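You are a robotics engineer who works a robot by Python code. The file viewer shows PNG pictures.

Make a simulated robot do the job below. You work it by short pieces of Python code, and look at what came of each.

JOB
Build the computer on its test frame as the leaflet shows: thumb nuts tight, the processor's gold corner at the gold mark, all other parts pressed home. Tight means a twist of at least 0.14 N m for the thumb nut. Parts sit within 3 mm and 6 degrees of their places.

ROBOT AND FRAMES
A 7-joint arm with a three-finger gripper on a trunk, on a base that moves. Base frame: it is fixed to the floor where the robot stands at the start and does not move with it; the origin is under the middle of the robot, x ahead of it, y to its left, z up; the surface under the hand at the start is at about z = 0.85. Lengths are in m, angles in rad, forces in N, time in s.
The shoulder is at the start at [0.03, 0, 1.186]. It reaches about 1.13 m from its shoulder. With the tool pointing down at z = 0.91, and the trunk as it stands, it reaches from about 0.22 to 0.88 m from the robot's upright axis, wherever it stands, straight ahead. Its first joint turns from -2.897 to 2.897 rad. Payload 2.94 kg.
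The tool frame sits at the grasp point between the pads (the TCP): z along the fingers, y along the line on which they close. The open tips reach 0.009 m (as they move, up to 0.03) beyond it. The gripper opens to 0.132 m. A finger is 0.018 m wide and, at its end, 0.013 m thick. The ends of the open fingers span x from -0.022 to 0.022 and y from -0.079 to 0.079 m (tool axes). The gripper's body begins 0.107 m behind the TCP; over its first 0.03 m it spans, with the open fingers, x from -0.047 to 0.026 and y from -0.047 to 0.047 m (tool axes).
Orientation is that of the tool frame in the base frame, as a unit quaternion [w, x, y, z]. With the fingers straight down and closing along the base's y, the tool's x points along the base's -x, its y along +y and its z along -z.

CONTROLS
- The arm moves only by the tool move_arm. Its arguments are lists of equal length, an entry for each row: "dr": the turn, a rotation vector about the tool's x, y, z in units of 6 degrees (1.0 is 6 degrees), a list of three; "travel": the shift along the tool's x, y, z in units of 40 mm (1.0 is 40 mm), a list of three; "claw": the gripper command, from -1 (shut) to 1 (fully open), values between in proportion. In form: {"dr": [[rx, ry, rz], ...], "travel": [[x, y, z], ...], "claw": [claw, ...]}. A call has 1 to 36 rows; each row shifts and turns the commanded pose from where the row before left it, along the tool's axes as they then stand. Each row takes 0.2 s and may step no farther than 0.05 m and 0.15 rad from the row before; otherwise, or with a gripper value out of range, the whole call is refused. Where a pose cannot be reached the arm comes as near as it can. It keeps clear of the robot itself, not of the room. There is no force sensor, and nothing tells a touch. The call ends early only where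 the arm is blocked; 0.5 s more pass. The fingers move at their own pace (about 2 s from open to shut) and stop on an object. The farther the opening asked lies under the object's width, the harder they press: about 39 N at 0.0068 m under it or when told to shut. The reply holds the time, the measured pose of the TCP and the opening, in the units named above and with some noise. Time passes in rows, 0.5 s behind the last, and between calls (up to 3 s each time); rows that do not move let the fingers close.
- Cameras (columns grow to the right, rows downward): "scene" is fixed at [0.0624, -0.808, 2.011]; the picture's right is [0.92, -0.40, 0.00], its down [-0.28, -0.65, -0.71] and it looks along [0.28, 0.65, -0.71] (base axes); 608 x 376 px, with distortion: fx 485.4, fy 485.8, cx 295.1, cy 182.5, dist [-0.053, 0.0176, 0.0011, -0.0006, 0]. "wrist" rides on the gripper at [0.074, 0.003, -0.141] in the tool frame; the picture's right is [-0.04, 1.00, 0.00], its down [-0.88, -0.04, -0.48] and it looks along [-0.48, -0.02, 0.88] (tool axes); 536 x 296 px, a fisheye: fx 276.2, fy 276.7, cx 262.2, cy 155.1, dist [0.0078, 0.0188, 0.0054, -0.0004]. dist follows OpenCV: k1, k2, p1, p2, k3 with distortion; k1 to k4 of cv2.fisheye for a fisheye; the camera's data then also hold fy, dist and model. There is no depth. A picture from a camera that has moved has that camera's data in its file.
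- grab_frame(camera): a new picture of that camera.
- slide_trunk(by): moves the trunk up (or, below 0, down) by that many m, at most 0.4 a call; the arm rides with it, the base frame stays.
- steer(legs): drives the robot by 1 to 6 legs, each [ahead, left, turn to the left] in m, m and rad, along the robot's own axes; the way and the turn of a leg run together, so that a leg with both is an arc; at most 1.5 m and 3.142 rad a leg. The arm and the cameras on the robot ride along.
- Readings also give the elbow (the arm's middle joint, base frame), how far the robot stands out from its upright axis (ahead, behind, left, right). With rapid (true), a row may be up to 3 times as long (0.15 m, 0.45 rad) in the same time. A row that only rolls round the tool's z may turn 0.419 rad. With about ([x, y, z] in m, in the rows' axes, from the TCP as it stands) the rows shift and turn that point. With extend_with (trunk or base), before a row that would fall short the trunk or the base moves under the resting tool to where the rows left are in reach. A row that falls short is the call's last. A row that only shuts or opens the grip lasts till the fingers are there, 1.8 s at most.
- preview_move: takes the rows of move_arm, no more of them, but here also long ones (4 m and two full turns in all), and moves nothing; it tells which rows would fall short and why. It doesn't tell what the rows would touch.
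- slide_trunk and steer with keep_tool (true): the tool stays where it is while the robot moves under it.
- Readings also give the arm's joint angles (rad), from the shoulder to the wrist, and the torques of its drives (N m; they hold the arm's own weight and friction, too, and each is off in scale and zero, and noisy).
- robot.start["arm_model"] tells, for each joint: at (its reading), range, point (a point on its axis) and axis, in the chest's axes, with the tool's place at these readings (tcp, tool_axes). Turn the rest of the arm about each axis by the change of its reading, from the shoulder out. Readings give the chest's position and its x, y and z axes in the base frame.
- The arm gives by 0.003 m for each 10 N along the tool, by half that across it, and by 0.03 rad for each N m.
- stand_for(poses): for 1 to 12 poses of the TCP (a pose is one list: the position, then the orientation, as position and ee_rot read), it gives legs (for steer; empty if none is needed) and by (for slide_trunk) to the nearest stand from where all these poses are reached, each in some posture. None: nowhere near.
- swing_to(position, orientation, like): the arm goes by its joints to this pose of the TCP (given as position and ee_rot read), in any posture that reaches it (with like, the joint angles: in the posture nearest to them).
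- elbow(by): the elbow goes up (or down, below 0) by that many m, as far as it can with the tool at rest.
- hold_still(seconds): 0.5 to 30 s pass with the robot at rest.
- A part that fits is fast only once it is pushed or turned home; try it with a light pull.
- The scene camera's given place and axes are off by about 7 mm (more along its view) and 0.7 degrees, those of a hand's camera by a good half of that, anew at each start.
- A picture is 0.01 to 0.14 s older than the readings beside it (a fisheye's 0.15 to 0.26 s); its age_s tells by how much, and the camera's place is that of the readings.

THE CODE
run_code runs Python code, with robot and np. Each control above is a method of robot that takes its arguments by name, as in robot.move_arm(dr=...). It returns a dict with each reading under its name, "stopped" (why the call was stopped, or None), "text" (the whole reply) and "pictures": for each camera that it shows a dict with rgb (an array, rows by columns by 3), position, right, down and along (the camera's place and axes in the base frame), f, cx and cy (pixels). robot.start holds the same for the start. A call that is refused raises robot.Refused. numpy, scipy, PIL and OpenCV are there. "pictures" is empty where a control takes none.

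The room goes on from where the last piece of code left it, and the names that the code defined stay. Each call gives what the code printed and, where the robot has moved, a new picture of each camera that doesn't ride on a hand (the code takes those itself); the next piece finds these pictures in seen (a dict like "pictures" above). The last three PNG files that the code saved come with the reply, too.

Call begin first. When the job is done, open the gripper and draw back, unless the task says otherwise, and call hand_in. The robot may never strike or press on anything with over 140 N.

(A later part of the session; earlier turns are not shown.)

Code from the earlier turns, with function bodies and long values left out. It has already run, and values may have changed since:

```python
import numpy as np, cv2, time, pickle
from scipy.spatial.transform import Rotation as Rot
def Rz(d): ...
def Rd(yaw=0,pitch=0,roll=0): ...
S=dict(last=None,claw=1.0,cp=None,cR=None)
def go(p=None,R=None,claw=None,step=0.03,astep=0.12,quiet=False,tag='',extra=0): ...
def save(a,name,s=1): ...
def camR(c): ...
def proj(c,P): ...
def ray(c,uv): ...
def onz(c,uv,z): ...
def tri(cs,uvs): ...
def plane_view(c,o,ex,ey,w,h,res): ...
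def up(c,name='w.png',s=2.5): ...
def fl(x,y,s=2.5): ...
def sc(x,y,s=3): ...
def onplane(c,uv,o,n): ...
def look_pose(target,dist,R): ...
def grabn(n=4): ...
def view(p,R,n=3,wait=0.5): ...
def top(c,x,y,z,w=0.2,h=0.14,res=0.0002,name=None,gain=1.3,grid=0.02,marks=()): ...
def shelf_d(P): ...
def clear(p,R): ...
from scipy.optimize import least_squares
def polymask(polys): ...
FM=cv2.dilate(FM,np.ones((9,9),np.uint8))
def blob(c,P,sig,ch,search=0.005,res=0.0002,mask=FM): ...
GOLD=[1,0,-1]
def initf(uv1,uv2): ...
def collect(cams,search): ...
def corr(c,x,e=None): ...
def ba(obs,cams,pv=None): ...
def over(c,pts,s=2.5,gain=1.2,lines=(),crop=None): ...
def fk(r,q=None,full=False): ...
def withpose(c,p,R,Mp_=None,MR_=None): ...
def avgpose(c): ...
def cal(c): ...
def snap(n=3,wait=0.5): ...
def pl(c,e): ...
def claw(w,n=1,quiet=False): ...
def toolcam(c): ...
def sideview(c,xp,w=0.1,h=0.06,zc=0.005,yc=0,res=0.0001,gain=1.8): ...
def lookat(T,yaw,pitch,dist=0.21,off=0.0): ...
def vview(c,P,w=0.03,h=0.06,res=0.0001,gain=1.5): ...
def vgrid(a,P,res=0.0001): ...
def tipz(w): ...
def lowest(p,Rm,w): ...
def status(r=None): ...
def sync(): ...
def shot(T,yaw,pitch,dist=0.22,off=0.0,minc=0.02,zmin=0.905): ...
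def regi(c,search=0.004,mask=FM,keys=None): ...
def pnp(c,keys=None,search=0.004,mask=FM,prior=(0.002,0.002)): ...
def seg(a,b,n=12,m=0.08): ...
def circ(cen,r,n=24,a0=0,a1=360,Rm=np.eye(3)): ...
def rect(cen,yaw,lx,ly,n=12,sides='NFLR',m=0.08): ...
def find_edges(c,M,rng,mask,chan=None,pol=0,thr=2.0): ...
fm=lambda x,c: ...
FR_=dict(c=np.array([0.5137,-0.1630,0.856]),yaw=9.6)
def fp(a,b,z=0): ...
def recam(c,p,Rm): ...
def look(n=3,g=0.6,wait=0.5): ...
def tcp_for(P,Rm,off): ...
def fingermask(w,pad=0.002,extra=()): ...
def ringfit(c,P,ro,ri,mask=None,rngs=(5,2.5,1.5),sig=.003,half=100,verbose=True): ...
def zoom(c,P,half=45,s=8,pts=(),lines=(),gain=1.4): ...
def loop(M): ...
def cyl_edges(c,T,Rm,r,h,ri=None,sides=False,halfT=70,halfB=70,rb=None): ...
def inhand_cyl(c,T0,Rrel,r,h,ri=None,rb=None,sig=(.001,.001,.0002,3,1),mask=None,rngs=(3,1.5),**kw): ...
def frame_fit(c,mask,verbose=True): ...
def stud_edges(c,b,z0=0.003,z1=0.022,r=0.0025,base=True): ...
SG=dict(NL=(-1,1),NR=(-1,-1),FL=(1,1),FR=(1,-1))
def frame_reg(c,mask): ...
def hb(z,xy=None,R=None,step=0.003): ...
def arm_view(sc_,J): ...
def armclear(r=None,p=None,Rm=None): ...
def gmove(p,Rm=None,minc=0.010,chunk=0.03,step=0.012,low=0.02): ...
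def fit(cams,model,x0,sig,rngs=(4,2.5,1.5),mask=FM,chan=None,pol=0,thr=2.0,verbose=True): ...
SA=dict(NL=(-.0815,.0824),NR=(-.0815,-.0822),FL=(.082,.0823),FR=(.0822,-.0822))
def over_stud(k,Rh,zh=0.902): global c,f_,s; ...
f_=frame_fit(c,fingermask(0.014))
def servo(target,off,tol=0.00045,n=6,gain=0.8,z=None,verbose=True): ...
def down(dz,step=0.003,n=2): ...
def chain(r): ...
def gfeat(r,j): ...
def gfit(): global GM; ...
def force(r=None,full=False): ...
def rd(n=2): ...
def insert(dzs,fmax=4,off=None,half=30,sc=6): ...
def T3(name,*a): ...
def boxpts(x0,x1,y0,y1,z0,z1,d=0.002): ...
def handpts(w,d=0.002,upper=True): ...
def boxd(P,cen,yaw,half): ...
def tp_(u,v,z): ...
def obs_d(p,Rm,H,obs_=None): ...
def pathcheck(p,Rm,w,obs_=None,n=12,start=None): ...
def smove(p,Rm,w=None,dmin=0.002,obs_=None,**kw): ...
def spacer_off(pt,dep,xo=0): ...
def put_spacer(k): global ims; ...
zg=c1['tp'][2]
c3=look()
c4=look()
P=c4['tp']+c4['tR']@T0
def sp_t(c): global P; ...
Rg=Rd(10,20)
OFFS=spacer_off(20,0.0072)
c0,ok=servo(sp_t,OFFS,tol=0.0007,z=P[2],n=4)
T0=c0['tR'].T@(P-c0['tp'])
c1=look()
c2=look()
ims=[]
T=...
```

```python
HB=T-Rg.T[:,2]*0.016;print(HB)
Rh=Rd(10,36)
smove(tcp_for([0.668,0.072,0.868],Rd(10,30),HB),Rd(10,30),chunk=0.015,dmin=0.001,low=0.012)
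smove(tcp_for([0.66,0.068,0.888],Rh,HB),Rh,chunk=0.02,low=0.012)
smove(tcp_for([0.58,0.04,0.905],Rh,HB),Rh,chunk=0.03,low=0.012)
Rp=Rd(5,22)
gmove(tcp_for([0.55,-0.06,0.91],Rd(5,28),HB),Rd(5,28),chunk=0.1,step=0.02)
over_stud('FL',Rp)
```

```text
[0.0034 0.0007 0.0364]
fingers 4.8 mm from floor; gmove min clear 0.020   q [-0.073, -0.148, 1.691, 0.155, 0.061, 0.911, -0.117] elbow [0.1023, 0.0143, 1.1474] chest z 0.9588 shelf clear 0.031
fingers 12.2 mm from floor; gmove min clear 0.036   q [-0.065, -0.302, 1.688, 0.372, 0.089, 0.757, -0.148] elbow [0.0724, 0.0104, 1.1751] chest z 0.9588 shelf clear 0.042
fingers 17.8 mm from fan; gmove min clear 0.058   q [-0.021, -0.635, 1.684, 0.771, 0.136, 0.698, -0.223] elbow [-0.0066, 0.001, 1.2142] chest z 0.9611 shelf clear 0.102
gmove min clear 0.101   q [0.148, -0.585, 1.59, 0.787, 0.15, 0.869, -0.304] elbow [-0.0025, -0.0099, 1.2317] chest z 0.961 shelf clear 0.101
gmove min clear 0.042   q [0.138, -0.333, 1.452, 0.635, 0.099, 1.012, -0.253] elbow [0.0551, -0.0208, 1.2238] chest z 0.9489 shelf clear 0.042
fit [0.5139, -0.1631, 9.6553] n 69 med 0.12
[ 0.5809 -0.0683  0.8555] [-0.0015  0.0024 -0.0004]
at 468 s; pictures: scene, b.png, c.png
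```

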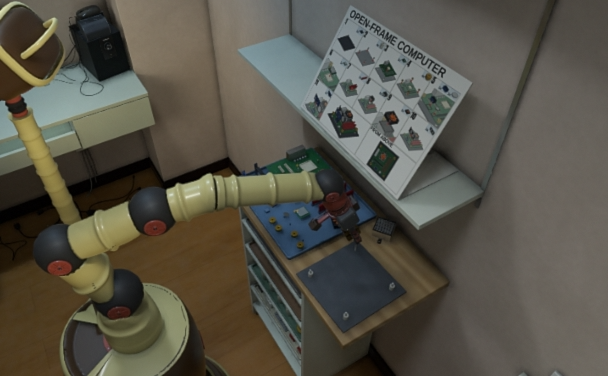

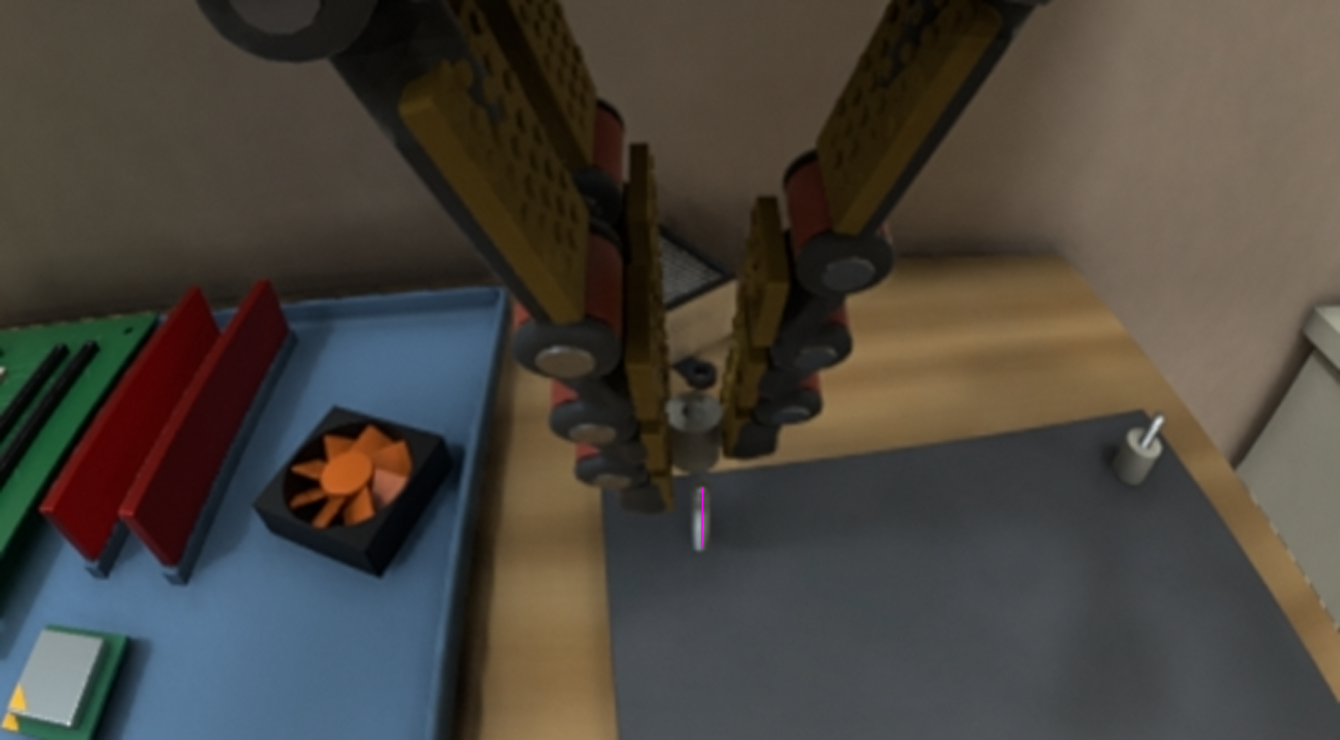

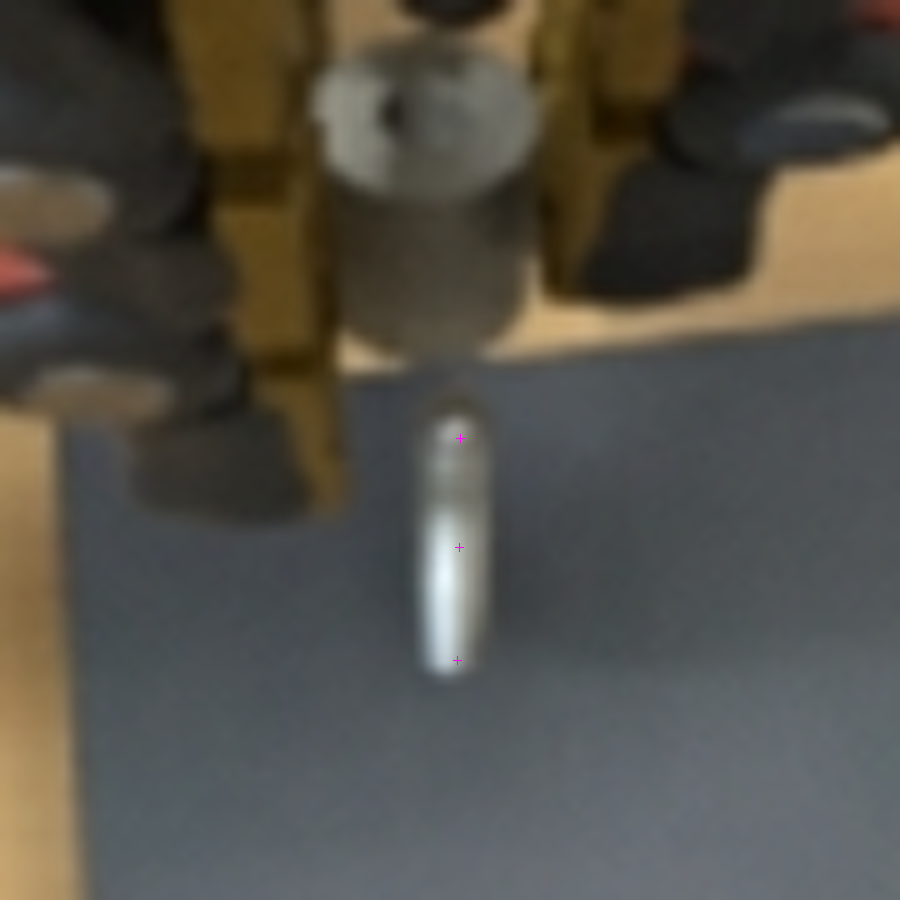

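```python
SA['FL']=(.082,.0826);s=f_(*SA['FL'])
Rp=Rd(5,20);gmove(tcp_for([*s[:2],0.891],Rp,HB),Rp,low=0.012)
if put_spacer('FL'):
    gmove(S['cp']+[-0.035,0,0.03],Rd(5,23));c=look();save(zoom(c,s+[0,0,0.015],40,8,gain=2),'b.png')
    gmove([0.46,-0.12,0.97],Rd(5,10),chunk=0.1,step=0.02);claw(0.132)
    c=shot([0.51,-0.163,0.86],9,8,0.27);up(c,'c.png');FS=c
```

```text
gmove min clear 0.034   q [0.136, -0.291, 1.431, 0.609, 0.087, 1.044, -0.246] elbow [0.0678, -0.0194, 1.2136] chest z 0.9444 shelf clear 0.034
  servo d [ 0.09  0.37 -1.31]
  servo d [ 0.12  0.49 -0.19]
  servo d [-0.25 -0.37  0.89]
  err [0.6 0.  0.8] F [-0.1  0.   0.1] t7 0.05 open 0.0126 z 0.8854
  err [-0.8 -0.   1.2] F [-0.1 -0.1  0.2] t7 0.04 open 0.0126 z 0.8828
  err [0.9 0.7 0.3] F [-2.2 -0.1  0.3] t7 0.0 open 0.0126 z 0.8779
  err [-0.6  1.1  0.6] F [-0.2  0.   0.5] t7 0.04 open 0.0126 z 0.8712
  err [-0.4 -0.2  0.2] F [-0.2  0.3  0.1] t7 0.01 open 0.0126 z 0.8638
  err [-0.1  0.4  1. ] F [-0.2  0.4  0.2] t7 0.03 open 0.0126 z 0.8606
  err [0.  0.6 1.1] F [-0.2  0.1  0.3] t7 0.01 open 0.0126 z 0.8587
  err [-0.6  0.   1.7] F [ 0.7 -0.2  0.9] t7 0.04 open 0.0126 z 0.8573
  err [-0.6  0.4  3.7] F [-1.3 -0.8  5.5] t7 0.02 open 0.0126 z 0.8573
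contact
claw 0.0300 t=483 p [ 0.5721 -0.0698  0.8913] open 0.0305  err mm [-0.4  0.2  1.4] deg [ 0.   -0.17 -0.35] 
gmove min clear 0.064   q [0.152, -0.48, 1.529, 0.757, 0.119, 0.935, -0.281] elbow [0.0199, -0.0178, 1.2237] chest z 0.9492 shelf clear 0.084
gmove min clear 0.090   q [0.248, -0.487, 1.41, 0.782, 0.068, 1.265, -0.344] elbow [0.0043, -0.0217, 1.2511] chest z 0.9495 shelf clear 0.103
claw 0.1320 t=490 p [ 0.4587 -0.1205  0.9703] open 0.1313  err mm [-1.3 -0.5  0.3] deg [ 0.07 -0.33 -0.39] 
155 low 0.941 [ 0.4343 -0.1756  0.9532] err [-0.8  0.   0.5]
  q [0.361, -0.478, 1.405, 0.799, 0.077, 1.292, -0.529] elbow [0.0067, -0.0387, 1.2442] chest z 0.9417 shelf clear 0.125
at 491 s; pictures: scene, a.png, b.png, c.png
```

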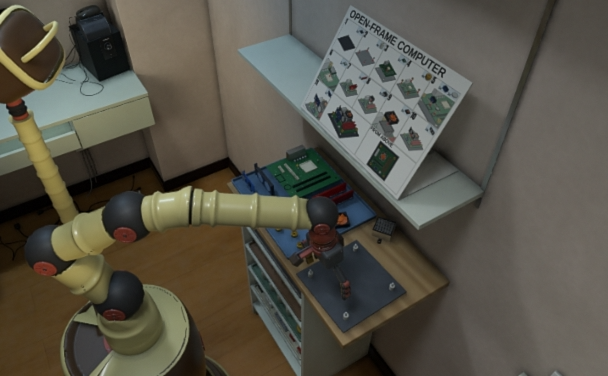

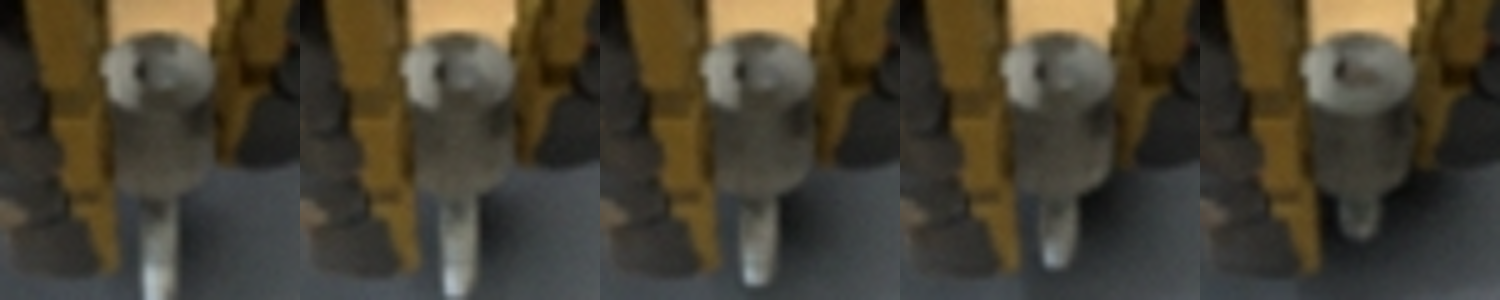

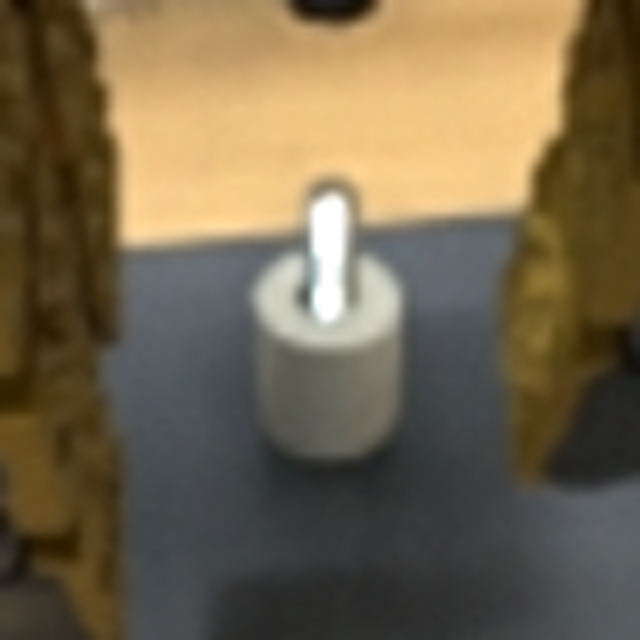

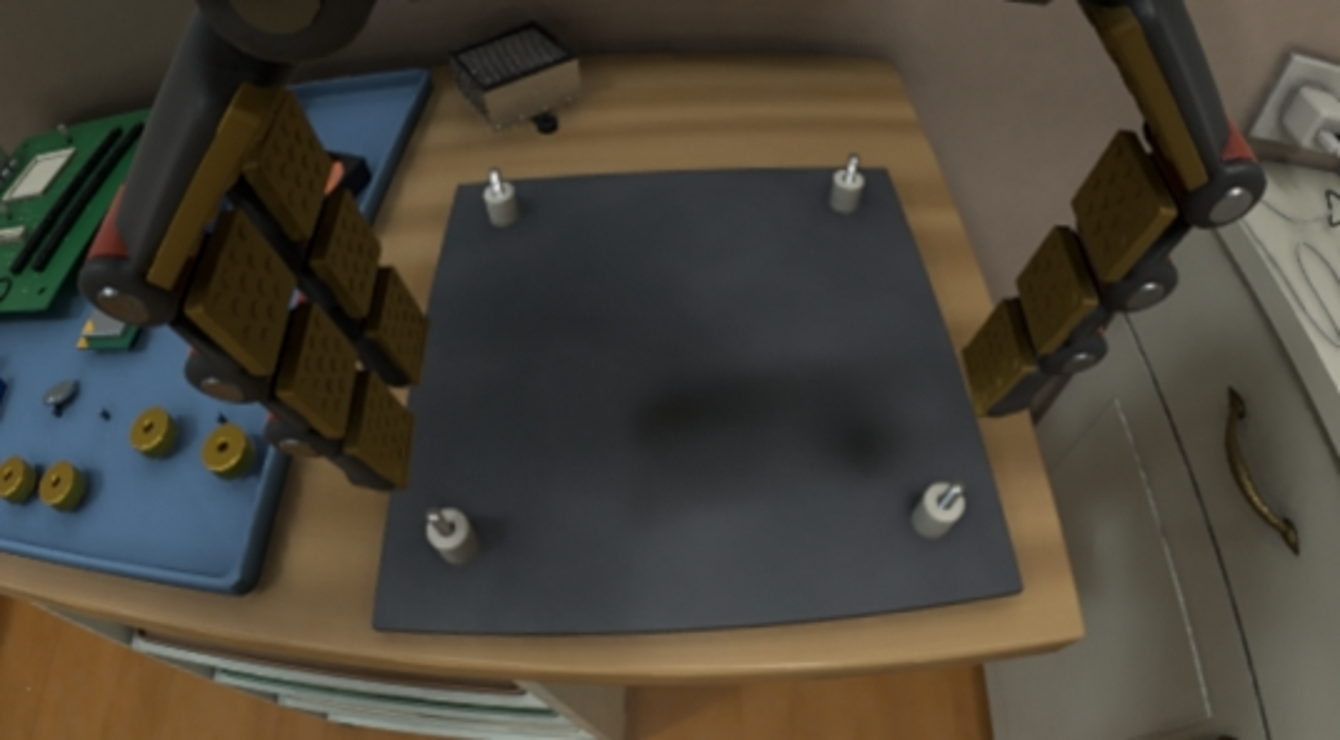

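```python
gmove([0.42,0.05,0.99],Rd(7,10),chunk=0.3,step=0.03)
BV=[]
for p,Rm in [([0.485,0.27,0.955],Rd(7,15)),([0.51,0.355,0.96],Rd(7,22)),([0.51,0.25,0.96],Rd(50,28)),([0.50,0.37,0.96],Rd(-40,28)),([0.43,0.30,1.0],Rd(7,0))]:
    print(round(clear(np.array(p),Rm),3),round(lowest(np.array(p),Rm,0.132),3))
    gmove(p,Rm,chunk=0.06,step=0.03);BV.append(look())
for i in range(3): up(BV[i],f'b{i}.png')
```

```text
gmove min clear 0.119   q [-0.094, -0.63, 1.36, 0.935, 0.003, 1.299, -0.019] elbow [-0.0418, 0.0031, 1.2521] chest z 0.9332 shelf clear 0.119
0.046 0.941
gmove min clear 0.050   q [-0.478, -0.257, 1.244, 0.738, -0.105, 1.166, 0.393] elbow [0.0469, 0.0691, 1.2422] chest z 0.9362 shelf clear 0.050
0.039 0.943
gmove min clear 0.050   q [-0.6, -0.14, 1.21, 0.651, -0.197, 1.077, 0.545] elbow [0.0641, 0.1068, 1.2335] chest z 0.9399 shelf clear 0.050
0.049 0.942
gmove min clear 0.054   q [-0.284, -0.387, 1.333, 0.822, 0.319, 0.974, -0.707] elbow [0.0265, 0.0349, 1.2392] chest z 0.9345 shelf clear 0.054
0.042 0.942
gmove min clear 0.043   q [-0.74, 0.115, 1.051, 0.517, -0.49, 1.407, 1.51] elbow [0.0955, 0.1678, 1.2066] chest z 0.9322 shelf clear 0.043
0.028 0.991
gmove min clear 0.038   q [-0.522, -0.115, 1.031, 0.73, 0.002, 1.482, 0.407] elbow [0.0627, 0.0873, 1.2612] chest z 0.9358 shelf clear 0.038
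at 523 s; pictures: scene, b0.png, b1.png, b2.png
```

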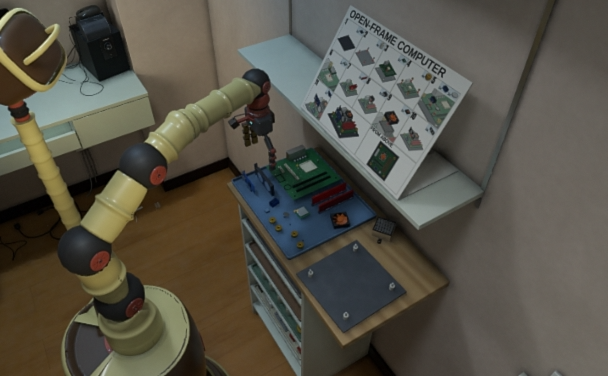

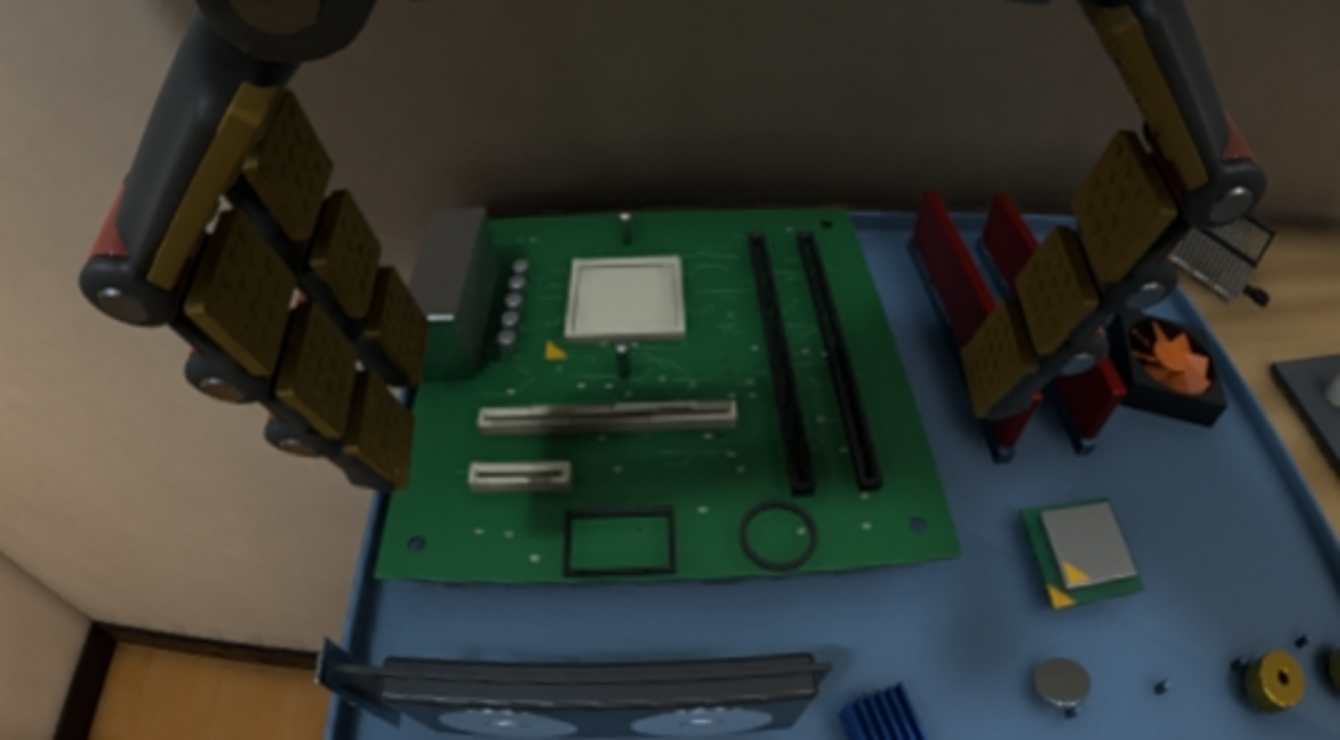

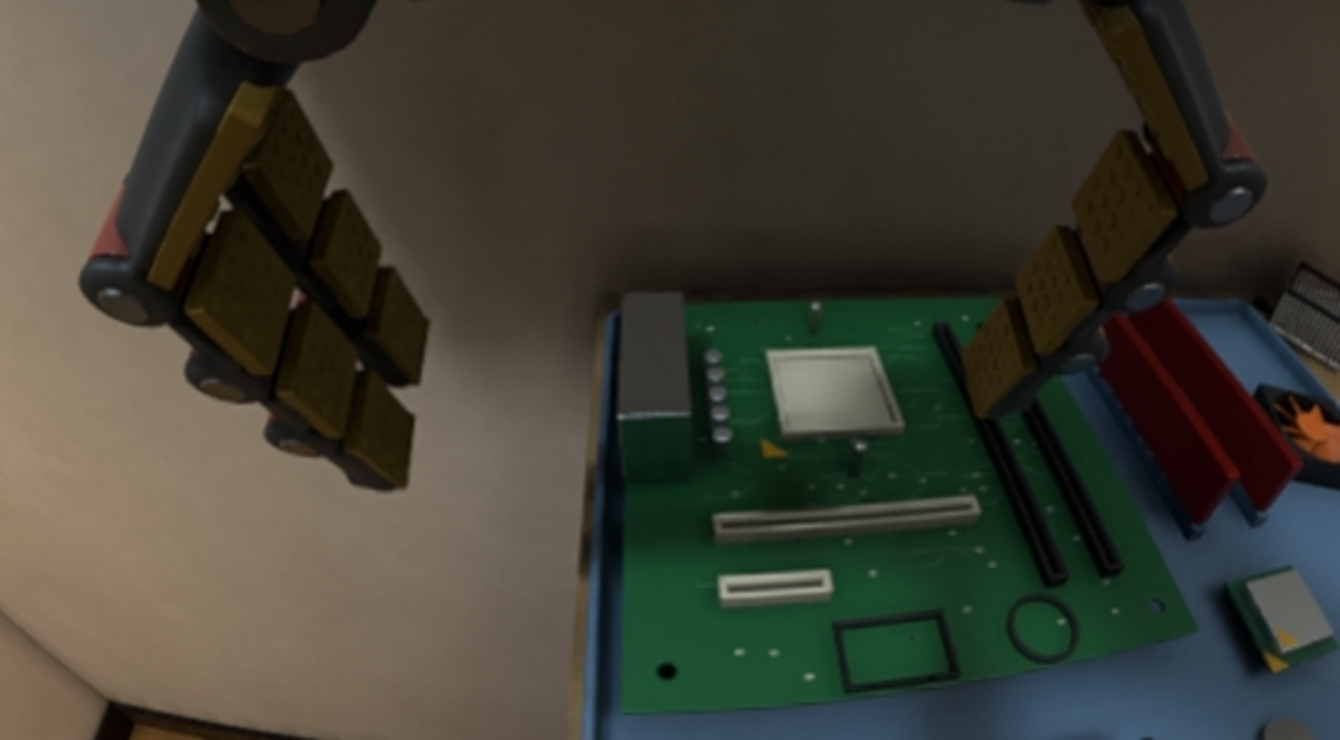

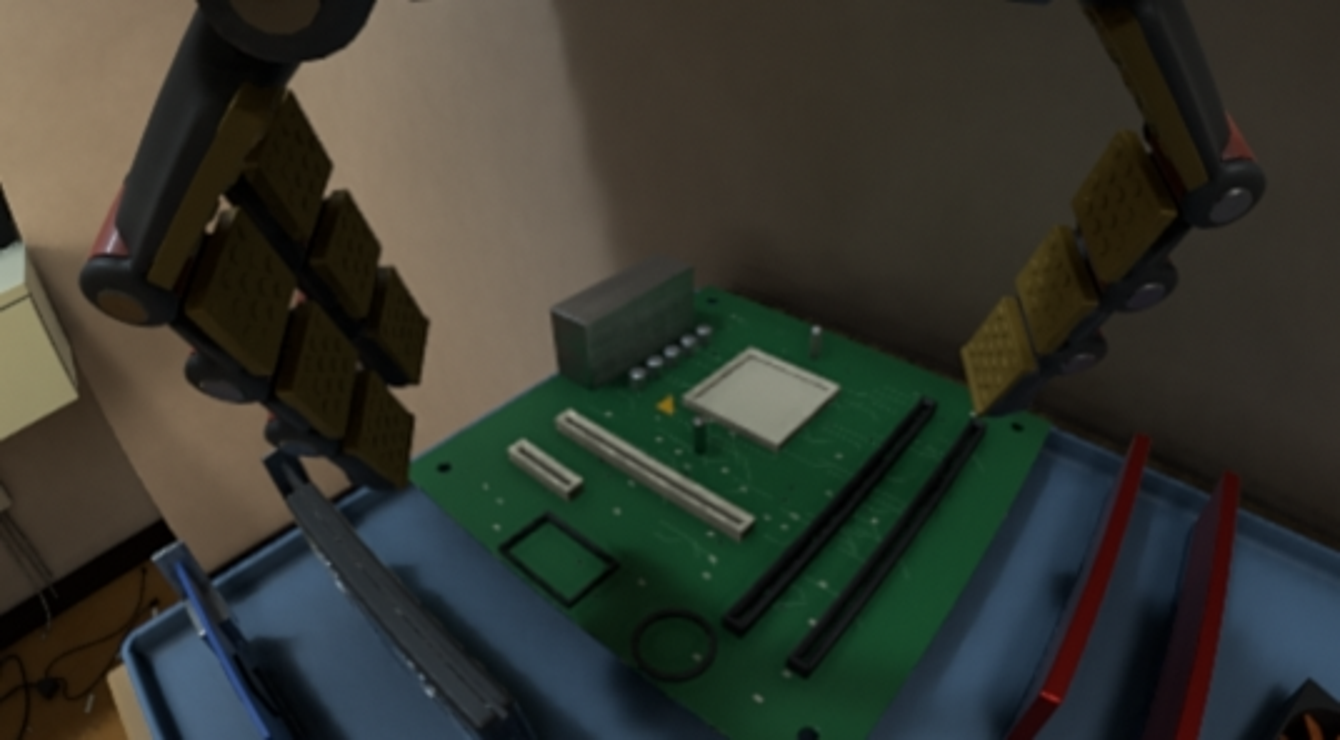

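```python
BT=dict(c=np.array([0.572,0.2896,0.8736]),R=Rz(7.14))
def inframe(c,B):
    d=dict(c);d['position']=B['R'].T@(c['position']-B['c'])
    for k in('right','down','along'): d[k]=B['R'].T@c[k]
    return d
top(inframe(BV[0],BT),0,0,0,0.21,0.21,0.00016,'a.png',gain=1.8,grid=0.01)
top(inframe(BV[4],BT),0,0,0,0.21,0.21,0.00016,'b.png',gain=1.8,grid=0.01)
up(BV[3],'c.png')
```

```text
at 523 s; pictures: a.png, b.png, c.png
```

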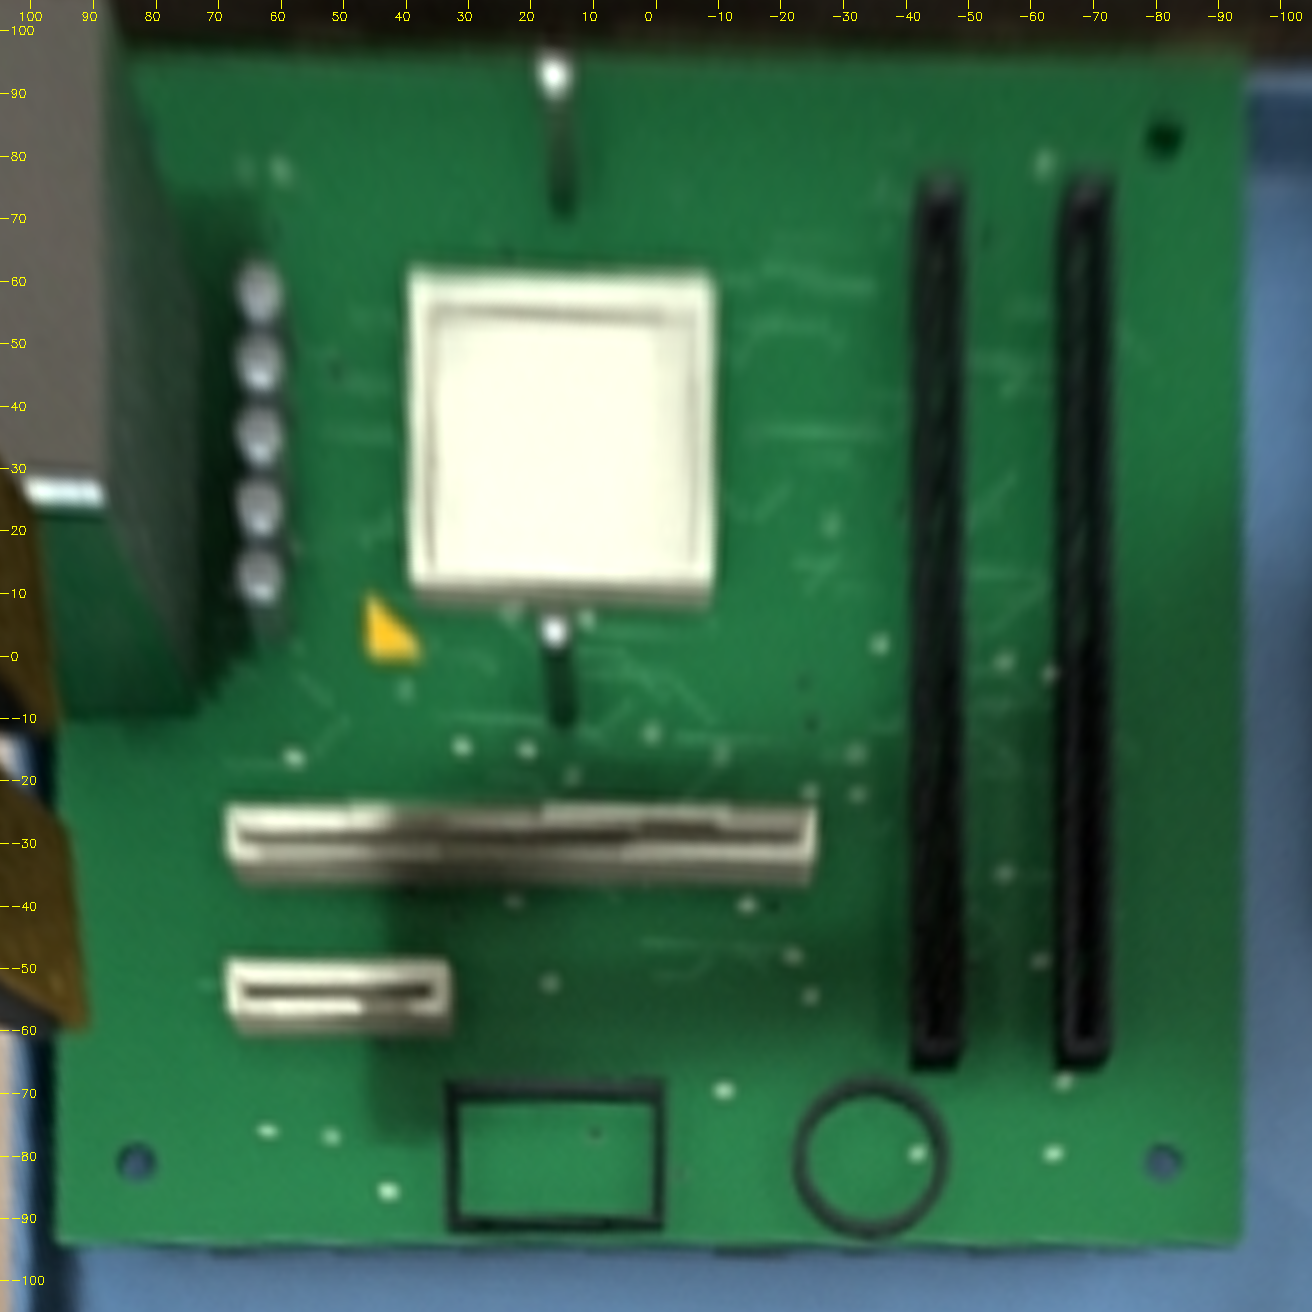

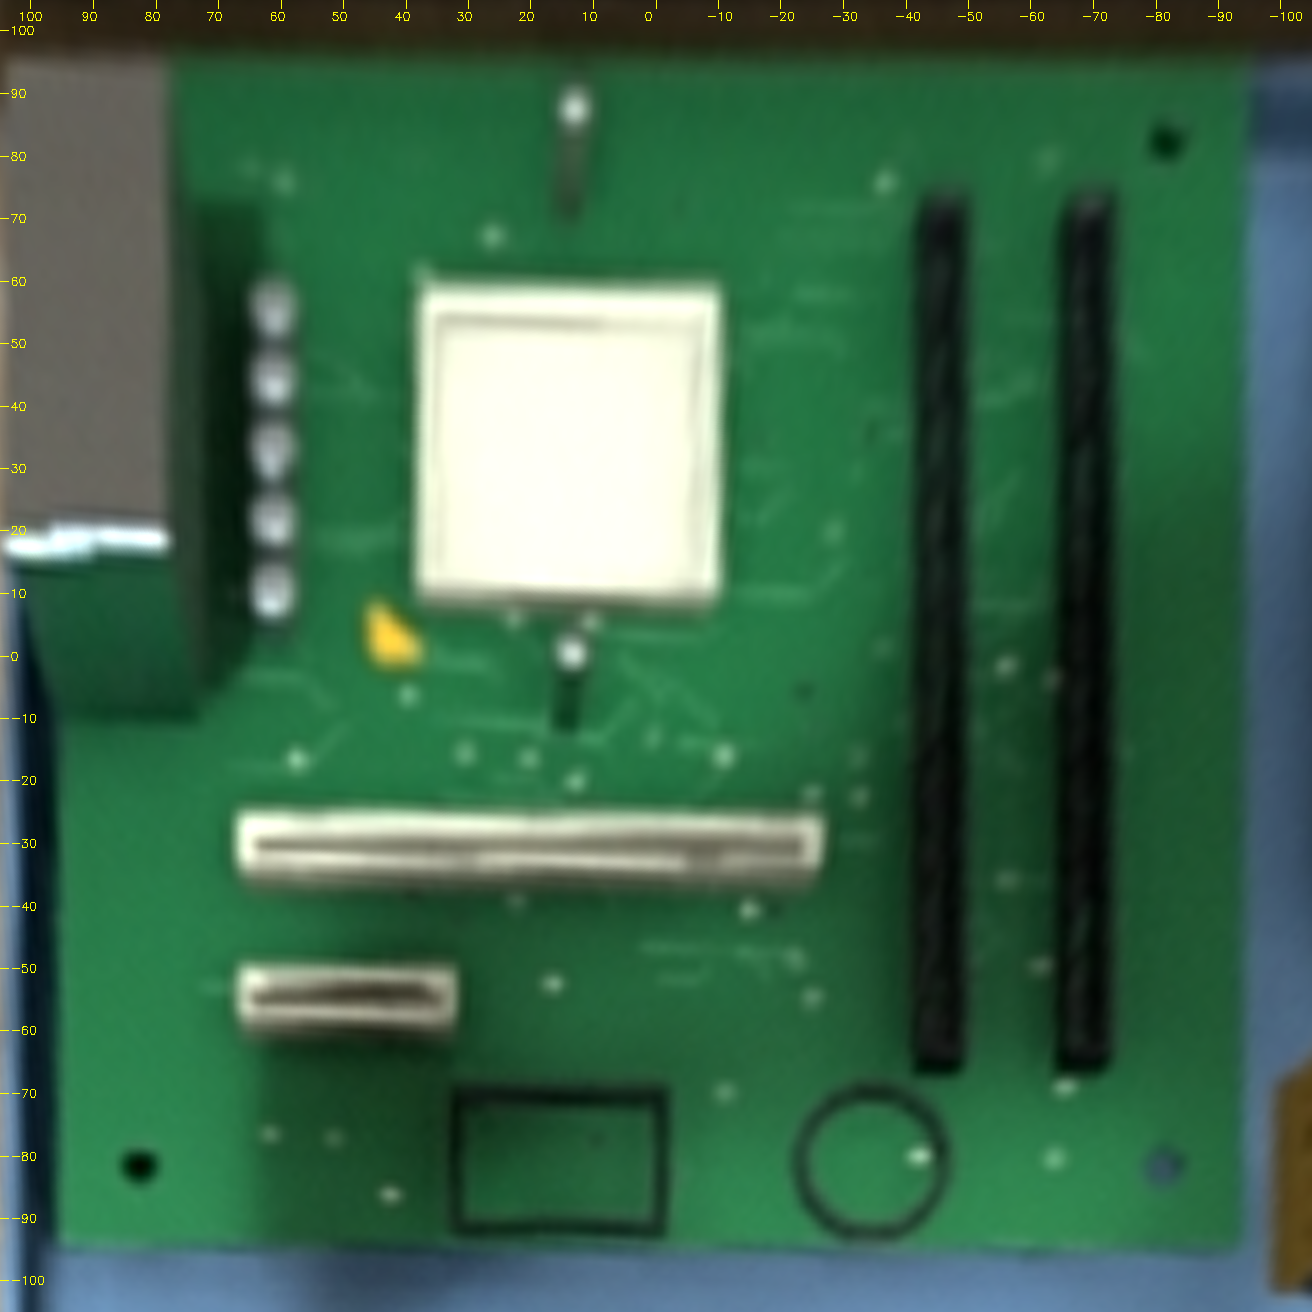

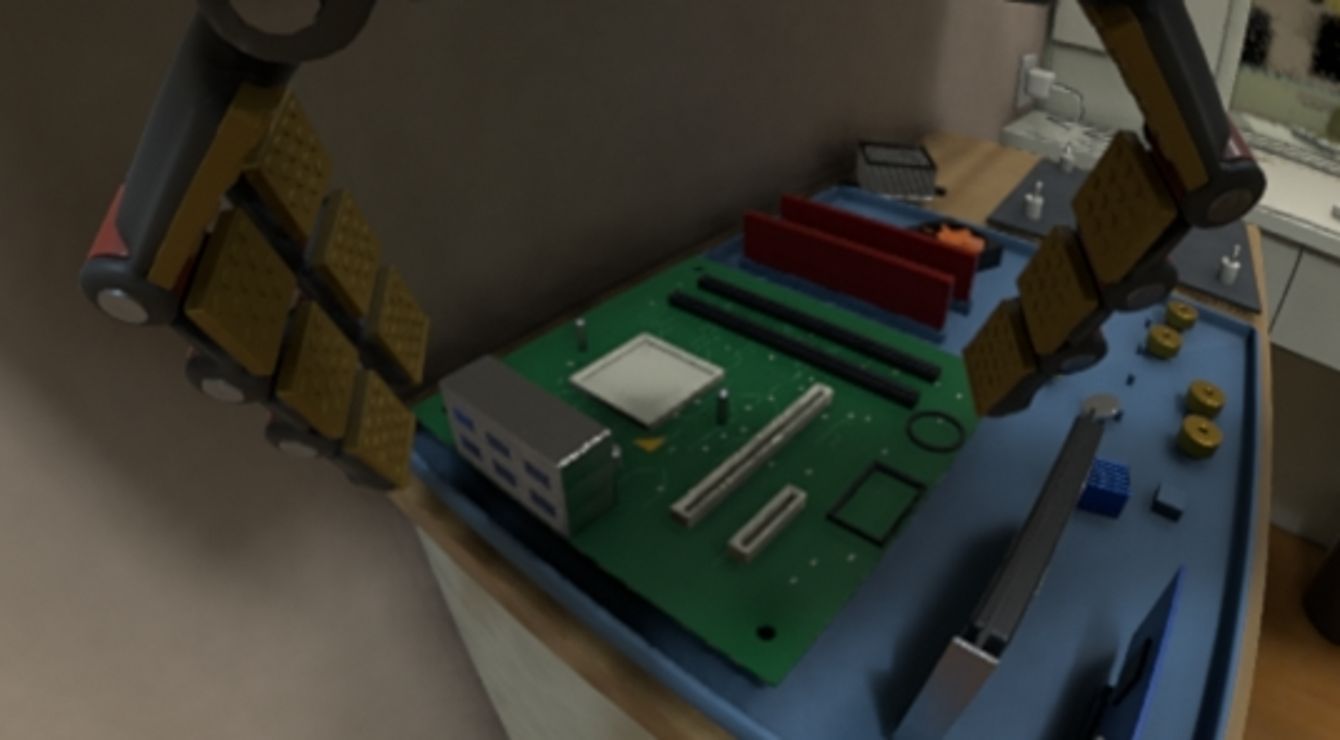

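```python
dots=[(267,1131),(332,1136),(388,1191),(723,1090),(917,1153),(1053,1153),(550,983),(747,905),(811,996),(294,758),(462,746),(527,749),(880,645),(1004,661),(1005,873),(793,955),(831,525),(857,794),(405,689)]
BF={}
for i,(u,v) in enumerate(dots): BF['d%d'%i]=[np.array([(655.5-v)*.16e-3-.0008,(655.5-u)*.16e-3-.0008,0]),0.0009,[1,0,0],1.0]
for k,(a,b) in SG.items(): BF[k]=[np.array([a*.082,b*.082,0]),0.0018,[0,-1,0.3],2.0]
BF['gm']=[np.array([0.0025,0.0422,0.0003]),0.002,GOLD,3]
def bobs(cb,mask,search=0.0025,skip=()):
    ob=[]
    for k,(P,sig,ch,thr) in BF.items():
        if k in skip: continue
        b=blob(cb,P,sig,ch,search,mask=mask)
        if b is not None and b[1]>thr: ob.append((k,b[0]))
    return ob
def movecam(cb,x):
    "board moved by x (shift, rotvec) in its own frame"
    return inframe(cb,dict(c=x[:3],R=Rot.from_rotvec(x[3:]).as_matrix()))
CB=[inframe(c,BT) for c in BV]
for it in range(2):
    OBS=[(i,k,uv) for i,cb in enumerate(CB) for k,uv in bobs(cb,FM,0.003 if it==0 else 0.002)]
    ks=[k for k in BF if k not in SG]
    def res(x):
        E=x[:6*len(CB)].reshape(-1,6);Q=x[6*len(CB):].reshape(-1,2);cc=[movecam(cb,e) for cb,e in zip(CB,E)]
        pt=lambda k:BF[k][0]+(np.r_[Q[ks.index(k)],0] if k in ks else 0)
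        return np.r_[np.concatenate([(proj(cc[i],pt(k))-uv)/(0.12 if k in SG else 0.2) for i,k,uv in OBS]),(E/[.002,.002,.002,.004,.004,.005]).ravel(),Q.ravel()/.002]
    s_=least_squares(res,np.zeros(6*len(CB)+2*len(ks)),loss='soft_l1',x_scale=1e-3)
    E=s_.x[:6*len(CB)].reshape(-1,6);print((E*1e3).round(1));CB=[movecam(cb,e) for cb,e in zip(CB,E)]
    for k,q in zip(ks,s_.x[6*len(CB):].reshape(-1,2)): BF[k][0][:2]+=q
    r_=np.array([proj(CB[i],BF[k][0])-uv for i,k,uv in OBS]);print(len(OBS),np.median(np.linalg.norm(r_,axis=1)))
print([(i,k,r.round(1).tolist()) for (i,k,uv),r in zip(OBS,r_) if k in SG])
BM={}
BM['outline']=fit(CB,lambda x,c:rect([x[0],x[1],0],0,x[2],x[3],20),[0,0,.19,.19],[.001]*4,rngs=(2,1.5))
def boxsil(c,cen,lx,ly,h,yaw=0,n=8,z0=0,m=0.1):
    "silhouette edges (top for far sides, bottom for near sides) of an upright box"
    q=Rz(yaw).T@(c['position']-np.array([cen[0],cen[1],0]));M=[]
    for s,vis in(('N',q[0]<-lx/2),('F',q[0]>lx/2),('L',q[1]>ly/2),('R',q[1]<-ly/2)):
        M.append(rect([cen[0],cen[1],z0 if vis else z0+h],yaw,lx,ly,n,s,m))
    return np.vstack(M)
for k,x0 in dict(sock=[.030,.0135,.047,.047,.004],pcie=[-.033,.020,.008,.092,.005],pci1=[-.057,.049,.008,.035,.005],ram1=[.002,-.0455,.138,.008,.005],ram2=[.002,-.0685,.138,.008,.005],hs=[-.0815,.0155,.023,.035,.002],io=[.023,.084,.068,.022,.03]).items():
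    print(k,end=' ');BM[k]=fit(CB,lambda x,c:boxsil(c,x[:2],x[2],x[3],x[4]),x0,[.002]*5,rngs=(3,2,1.5))
```

```text
[[ 0.7  0.8  0.4  4.1 -0.   1.1]
 [ 0.2 -0.1  0.8 -0.4  1.8 -0.5]
 [ 1.   0.5  0.2 -4.1 -0.7 -2. ]
 [-0.   0.2  0.8 -1.3  4.5 -1.9]
 [ 0.3  0.4  0.2  0.9  1.7 -1.3]]
114 0.14446971043947504
[[-0.  -0.   0.   0.8  0.2  0.4]
 [-0.  -0.   0.   0.3  0.6 -0. ]
 [-0.  -0.1  0.  -0.4 -0.1 -0.1]
 [-0.1  0.1  0.1 -0.5  1.4 -0.4]
 [-0.  -0.   0.1  0.5  0.2  0.1]]
113 0.13868888757263861
[(0, 'NL', [0.1, -0.0]), (0, 'NR', [-0.3, -0.1]), (0, 'FL', [-0.1, -0.0]), (0, 'FR', [0.3, 0.1]), (1, 'NL', [-0.0, 0.1]), (1, 'NR', [0.3, -0.1]), (2, 'NL', [0.0, 0.1]), (2, 'FL', [0.1, 0.0]), (3, 'NL', [-0.1, 0.0]), (3, 'FL', [-1.3, 0.3]), (3, 'FR', [0.3, -0.0]), (4, 'NL', [0.0, 0.2]), (4, 'NR', [-0.1, 0.0]), (4, 'FR', [0.0, 0.0])]
fit [-0.0003, 0.0002, 0.1906, 0.1898] n 312 med 0.24
sock fit [0.0318, 0.0138, 0.0433, 0.0472, 0.0046] n 144 med 0.12
pcie fit [-0.0321, 0.0199, 0.0039, 0.0909, 0.0061] n 145 med 0.14
pci1 fit [-0.0564, 0.0485, 0.0042, 0.0335, 0.0065] n 152 med 0.13
ram1 fit [0.0005, -0.045, 0.1362, 0.0073, 0.0047] n 143 med 0.13
ram2 fit [-0.0002, -0.068, 0.135, 0.0074, 0.0046] n 136 med 0.14
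hs fit [-0.0818, 0.0152, 0.023, 0.0347, 0.0021] n 150 med 0.14
io fit [0.0222, 0.0833, 0.0676, 0.0231, 0.0335] n 148 med 0.13
at 523 s; pictures: none, as the robot has not moved
```

```python
ab=lambda u,v:np.array([(655.5-v)*.16e-3,(655.5-u)*.16e-3,0])
for n_,p0_,p4_ in(('cap1',(260,577),(272,593)),('cap5',(260,293),(273,313)),('pinN',(554,631),(572,652)),('pinF',(554,75),(574,106))):
    uv=[proj(inframe(BV[0],BT),ab(*p0_)),proj(inframe(BV[4],BT),ab(*p4_))];print(n_,tri([CB[0],CB[4]],uv))
print(tri([CB[0],CB[2],CB[3]],[fl(621,348),fl(699,422),fl(723,391)]),tri([CB[0],CB[2],CB[3]],[fl(625,217),fl(816,329),fl(580,322)]),tri([CB[0],CB[2]],[fl(506,338),fl(637,374)]))
BT['c']=BT['c']+BT['R']@[0.0004,0.0004,0.0005]
PB=27
TIPB=np.array([0.014,0.0835,0.014])   # tip centre in board coords
RBT=Rd(0,PB)                          # tool in board axes
def tool_for_board(B): 
    Rm=B['R']@RBT;return B['c']+B['R']@TIPB-Rm@[0,0,0.029],Rm
gmove([0.42,0.1,1.0],Rd(7,15),chunk=0.3,step=0.03);gmove([0.46,-0.08,0.98],Rd(9.6,PB),chunk=0.3,step=0.03);claw(0.023)
BFm=dict(c=np.array([*FR_['c'][:2],0.891]),R=Rz(FR_['yaw']))
p,Rm=tool_for_board(BFm);print(p);gmove(p,Rm,chunk=0.1,step=0.015);look();REF=look(6);up(REF,'a.png')
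```

```text
cap1 (array([0.0039, 0.0601, 0.0069]), [array([ 0.1, -0.2]), array([-0.1,  0.2])])
cap5 (array([0.0473, 0.06  , 0.0071]), [array([ 0.1, -0.1]), array([-0.1,  0.1])])
pinN (array([-0.0121,  0.0142,  0.0153]), [array([ 0., -0.]), array([-0.,  0.])])
pinF (array([0.071 , 0.0141, 0.0145]), [array([-0.1,  0.1]), array([ 0.1, -0.1])])
(array([-0.0114,  0.0138,  0.0148]), [array([-0.5,  0.1]), array([0.1, 0.4]), array([-0. , -0.4])]) (array([0.0702, 0.0138, 0.0147]), [array([-0.1,  0.2]), array([ 0.2, -0.2]), array([ 0., -0.])]) (array([0.004 , 0.0602, 0.0065]), [array([-0., -0.]), array([-0.,  0.])])
gmove min clear 0.140   q [-0.201, -0.627, 1.229, 1.103, -0.019, 1.168, 0.086] elbow [-0.0621, 0.0035, 1.275] chest z 0.9323 shelf clear 0.140
gmove min clear 0.172   q [0.237, -0.667, 1.285, 1.169, 0.236, 0.927, -0.504] elbow [-0.0637, -0.005, 1.2699] chest z 0.934 shelf clear 0.172
claw 0.0230 t=531 p [ 0.4584 -0.079   0.9798] open 0.023  err mm [-1.6  1.  -0.2] deg [-0.13 -0.05 -0.19] 
[ 0.5006 -0.0805  0.9308]
gmove min clear 0.136   q [0.215, -0.538, 1.316, 1.119, 0.236, 0.812, -0.504] elbow [-0.0204, -0.0144, 1.2651] chest z 0.9397 shelf clear 0.136
at 534 s; pictures: scene, a.png
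```

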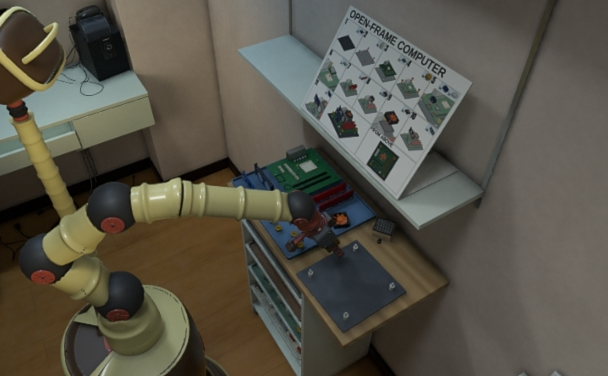

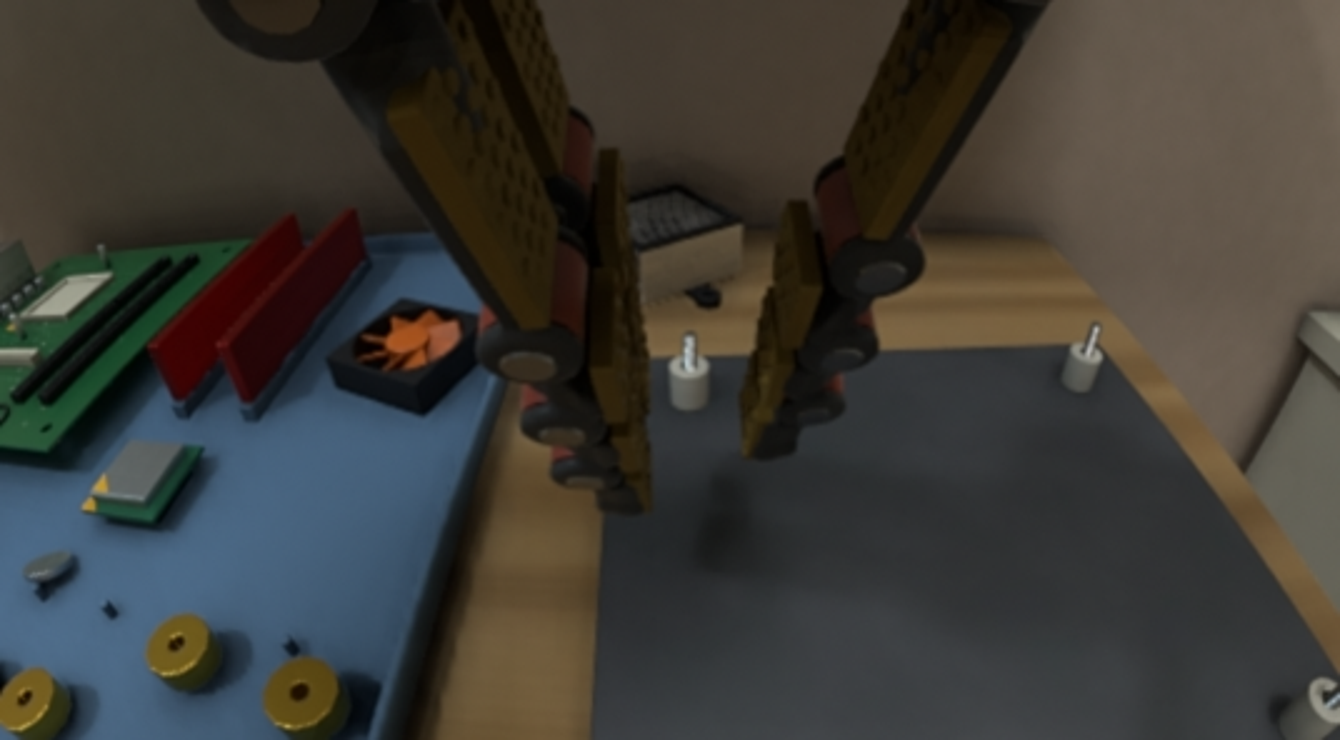

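```python
def board_pnp(c,B,mask,prior=(.002,.002,.001,.003,.003,.005),skip=('FL',),verbose=True,search=0.003,edges=True,its=2):
    "pose of the board seen by camera c, near B"
    tot=np.zeros(6);cb0=inframe(c,B);prior=np.array(prior)
    for it in range(its):
        cb=movecam(cb0,tot);ob=bobs(cb,mask,search if it==0 else 0.0018,skip)
        Ps=np.array([BF[k][0] for k,uv in ob]);uv=np.array([uv for k,uv in ob]);sg=np.array([0.15 if k in SG or k=='gm' else 0.25 for k,_ in ob])
        if edges:
            M=np.vstack([rect([0,0,0],0,.19,.19,20,edges if isinstance(edges,str) else 'FR')]+[boxsil(cb,BM[k][:2],*BM[k][2:5]) for k in('ram1','ram2','sock') if k not in skip]);e,nn,ok=find_edges(cb,M,3 if it==0 else 1.5,mask)
        def res(x):
            cc=movecam(cb0,x);r=[((proj(cc,Ps)-uv)/sg[:,None]).ravel()]
            if edges: r.append((((proj(cc,M[:,:3])-e)*nn).sum(1)/0.5)[ok])
            return np.concatenate(r)
        for sc_ in(10,4,2,1.5):
            r=res(tot);Jm=np.stack([(res(tot+1e-5*q)-r)/1e-5 for q in np.eye(6)],1);w=1/(1+(r/sc_)**2)
            tot=tot-np.linalg.solve(Jm.T@(Jm*w[:,None])+np.diag(prior**-2.),Jm.T@(w*r)+tot/prior**2)
    r=res(tot)
    if verbose: print('board d mm',(tot[:3]*1e3).round(2),'deg',np.degrees(tot[3:]).round(2),'blobs',len(ob),'med %.2f'%np.median(np.abs(r[:2*len(ob)])))
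    return dict(c=B['c']+B['R']@tot[:3],R=B['R']@Rot.from_rotvec(tot[3:]).as_matrix())
gmove([0.45,-0.03,0.99],Rd(7,PB),chunk=0.3,step=0.03);claw(0.038)
p,Rm=tool_for_board(BT);print(p)
gmove(p+[-0.07,0,0.07],Rm,chunk=0.2,step=0.03)
gmove(p+[-0.025,0,0.035],Rm,chunk=0.03,low=0.012);look();c=look()
m38=fingermask(0.038);B_=board_pnp(c,BT,m38)
save(over(c,[B_['c']+B_['R']@v[0] for v in BF.values()],gain=1.5),'a.png')
```

```text
gmove min clear 0.177   q [0.11, -0.705, 1.253, 1.246, 0.141, 0.888, -0.295] elbow [-0.0839, -0.0002, 1.2806] chest z 0.9395 shelf clear 0.177
claw 0.0380 t=536 p [ 0.4492 -0.0309  0.9891] open 0.0381  err mm [-0.8 -0.9 -0.9] deg [ 0.31  0.03 -0.44] 
[0.5628 0.373  0.9139]
gmove min clear 0.084   q [-0.656, -0.147, 1.04, 0.86, -0.279, 0.984, 0.648] elbow [0.0437, 0.1014, 1.2625] chest z 0.9327 shelf clear 0.084
gmove min clear 0.039   q [-0.611, -0.019, 1.023, 0.805, -0.267, 0.92, 0.613] elbow [0.0812, 0.1179, 1.2534] chest z 0.9404 shelf clear 0.039
board d mm [-0.19 -0.37  0.52] deg [ 0.04  0.01 -0.04] blobs 19 med 0.35
at 544 s; pictures: scene, a.png
```

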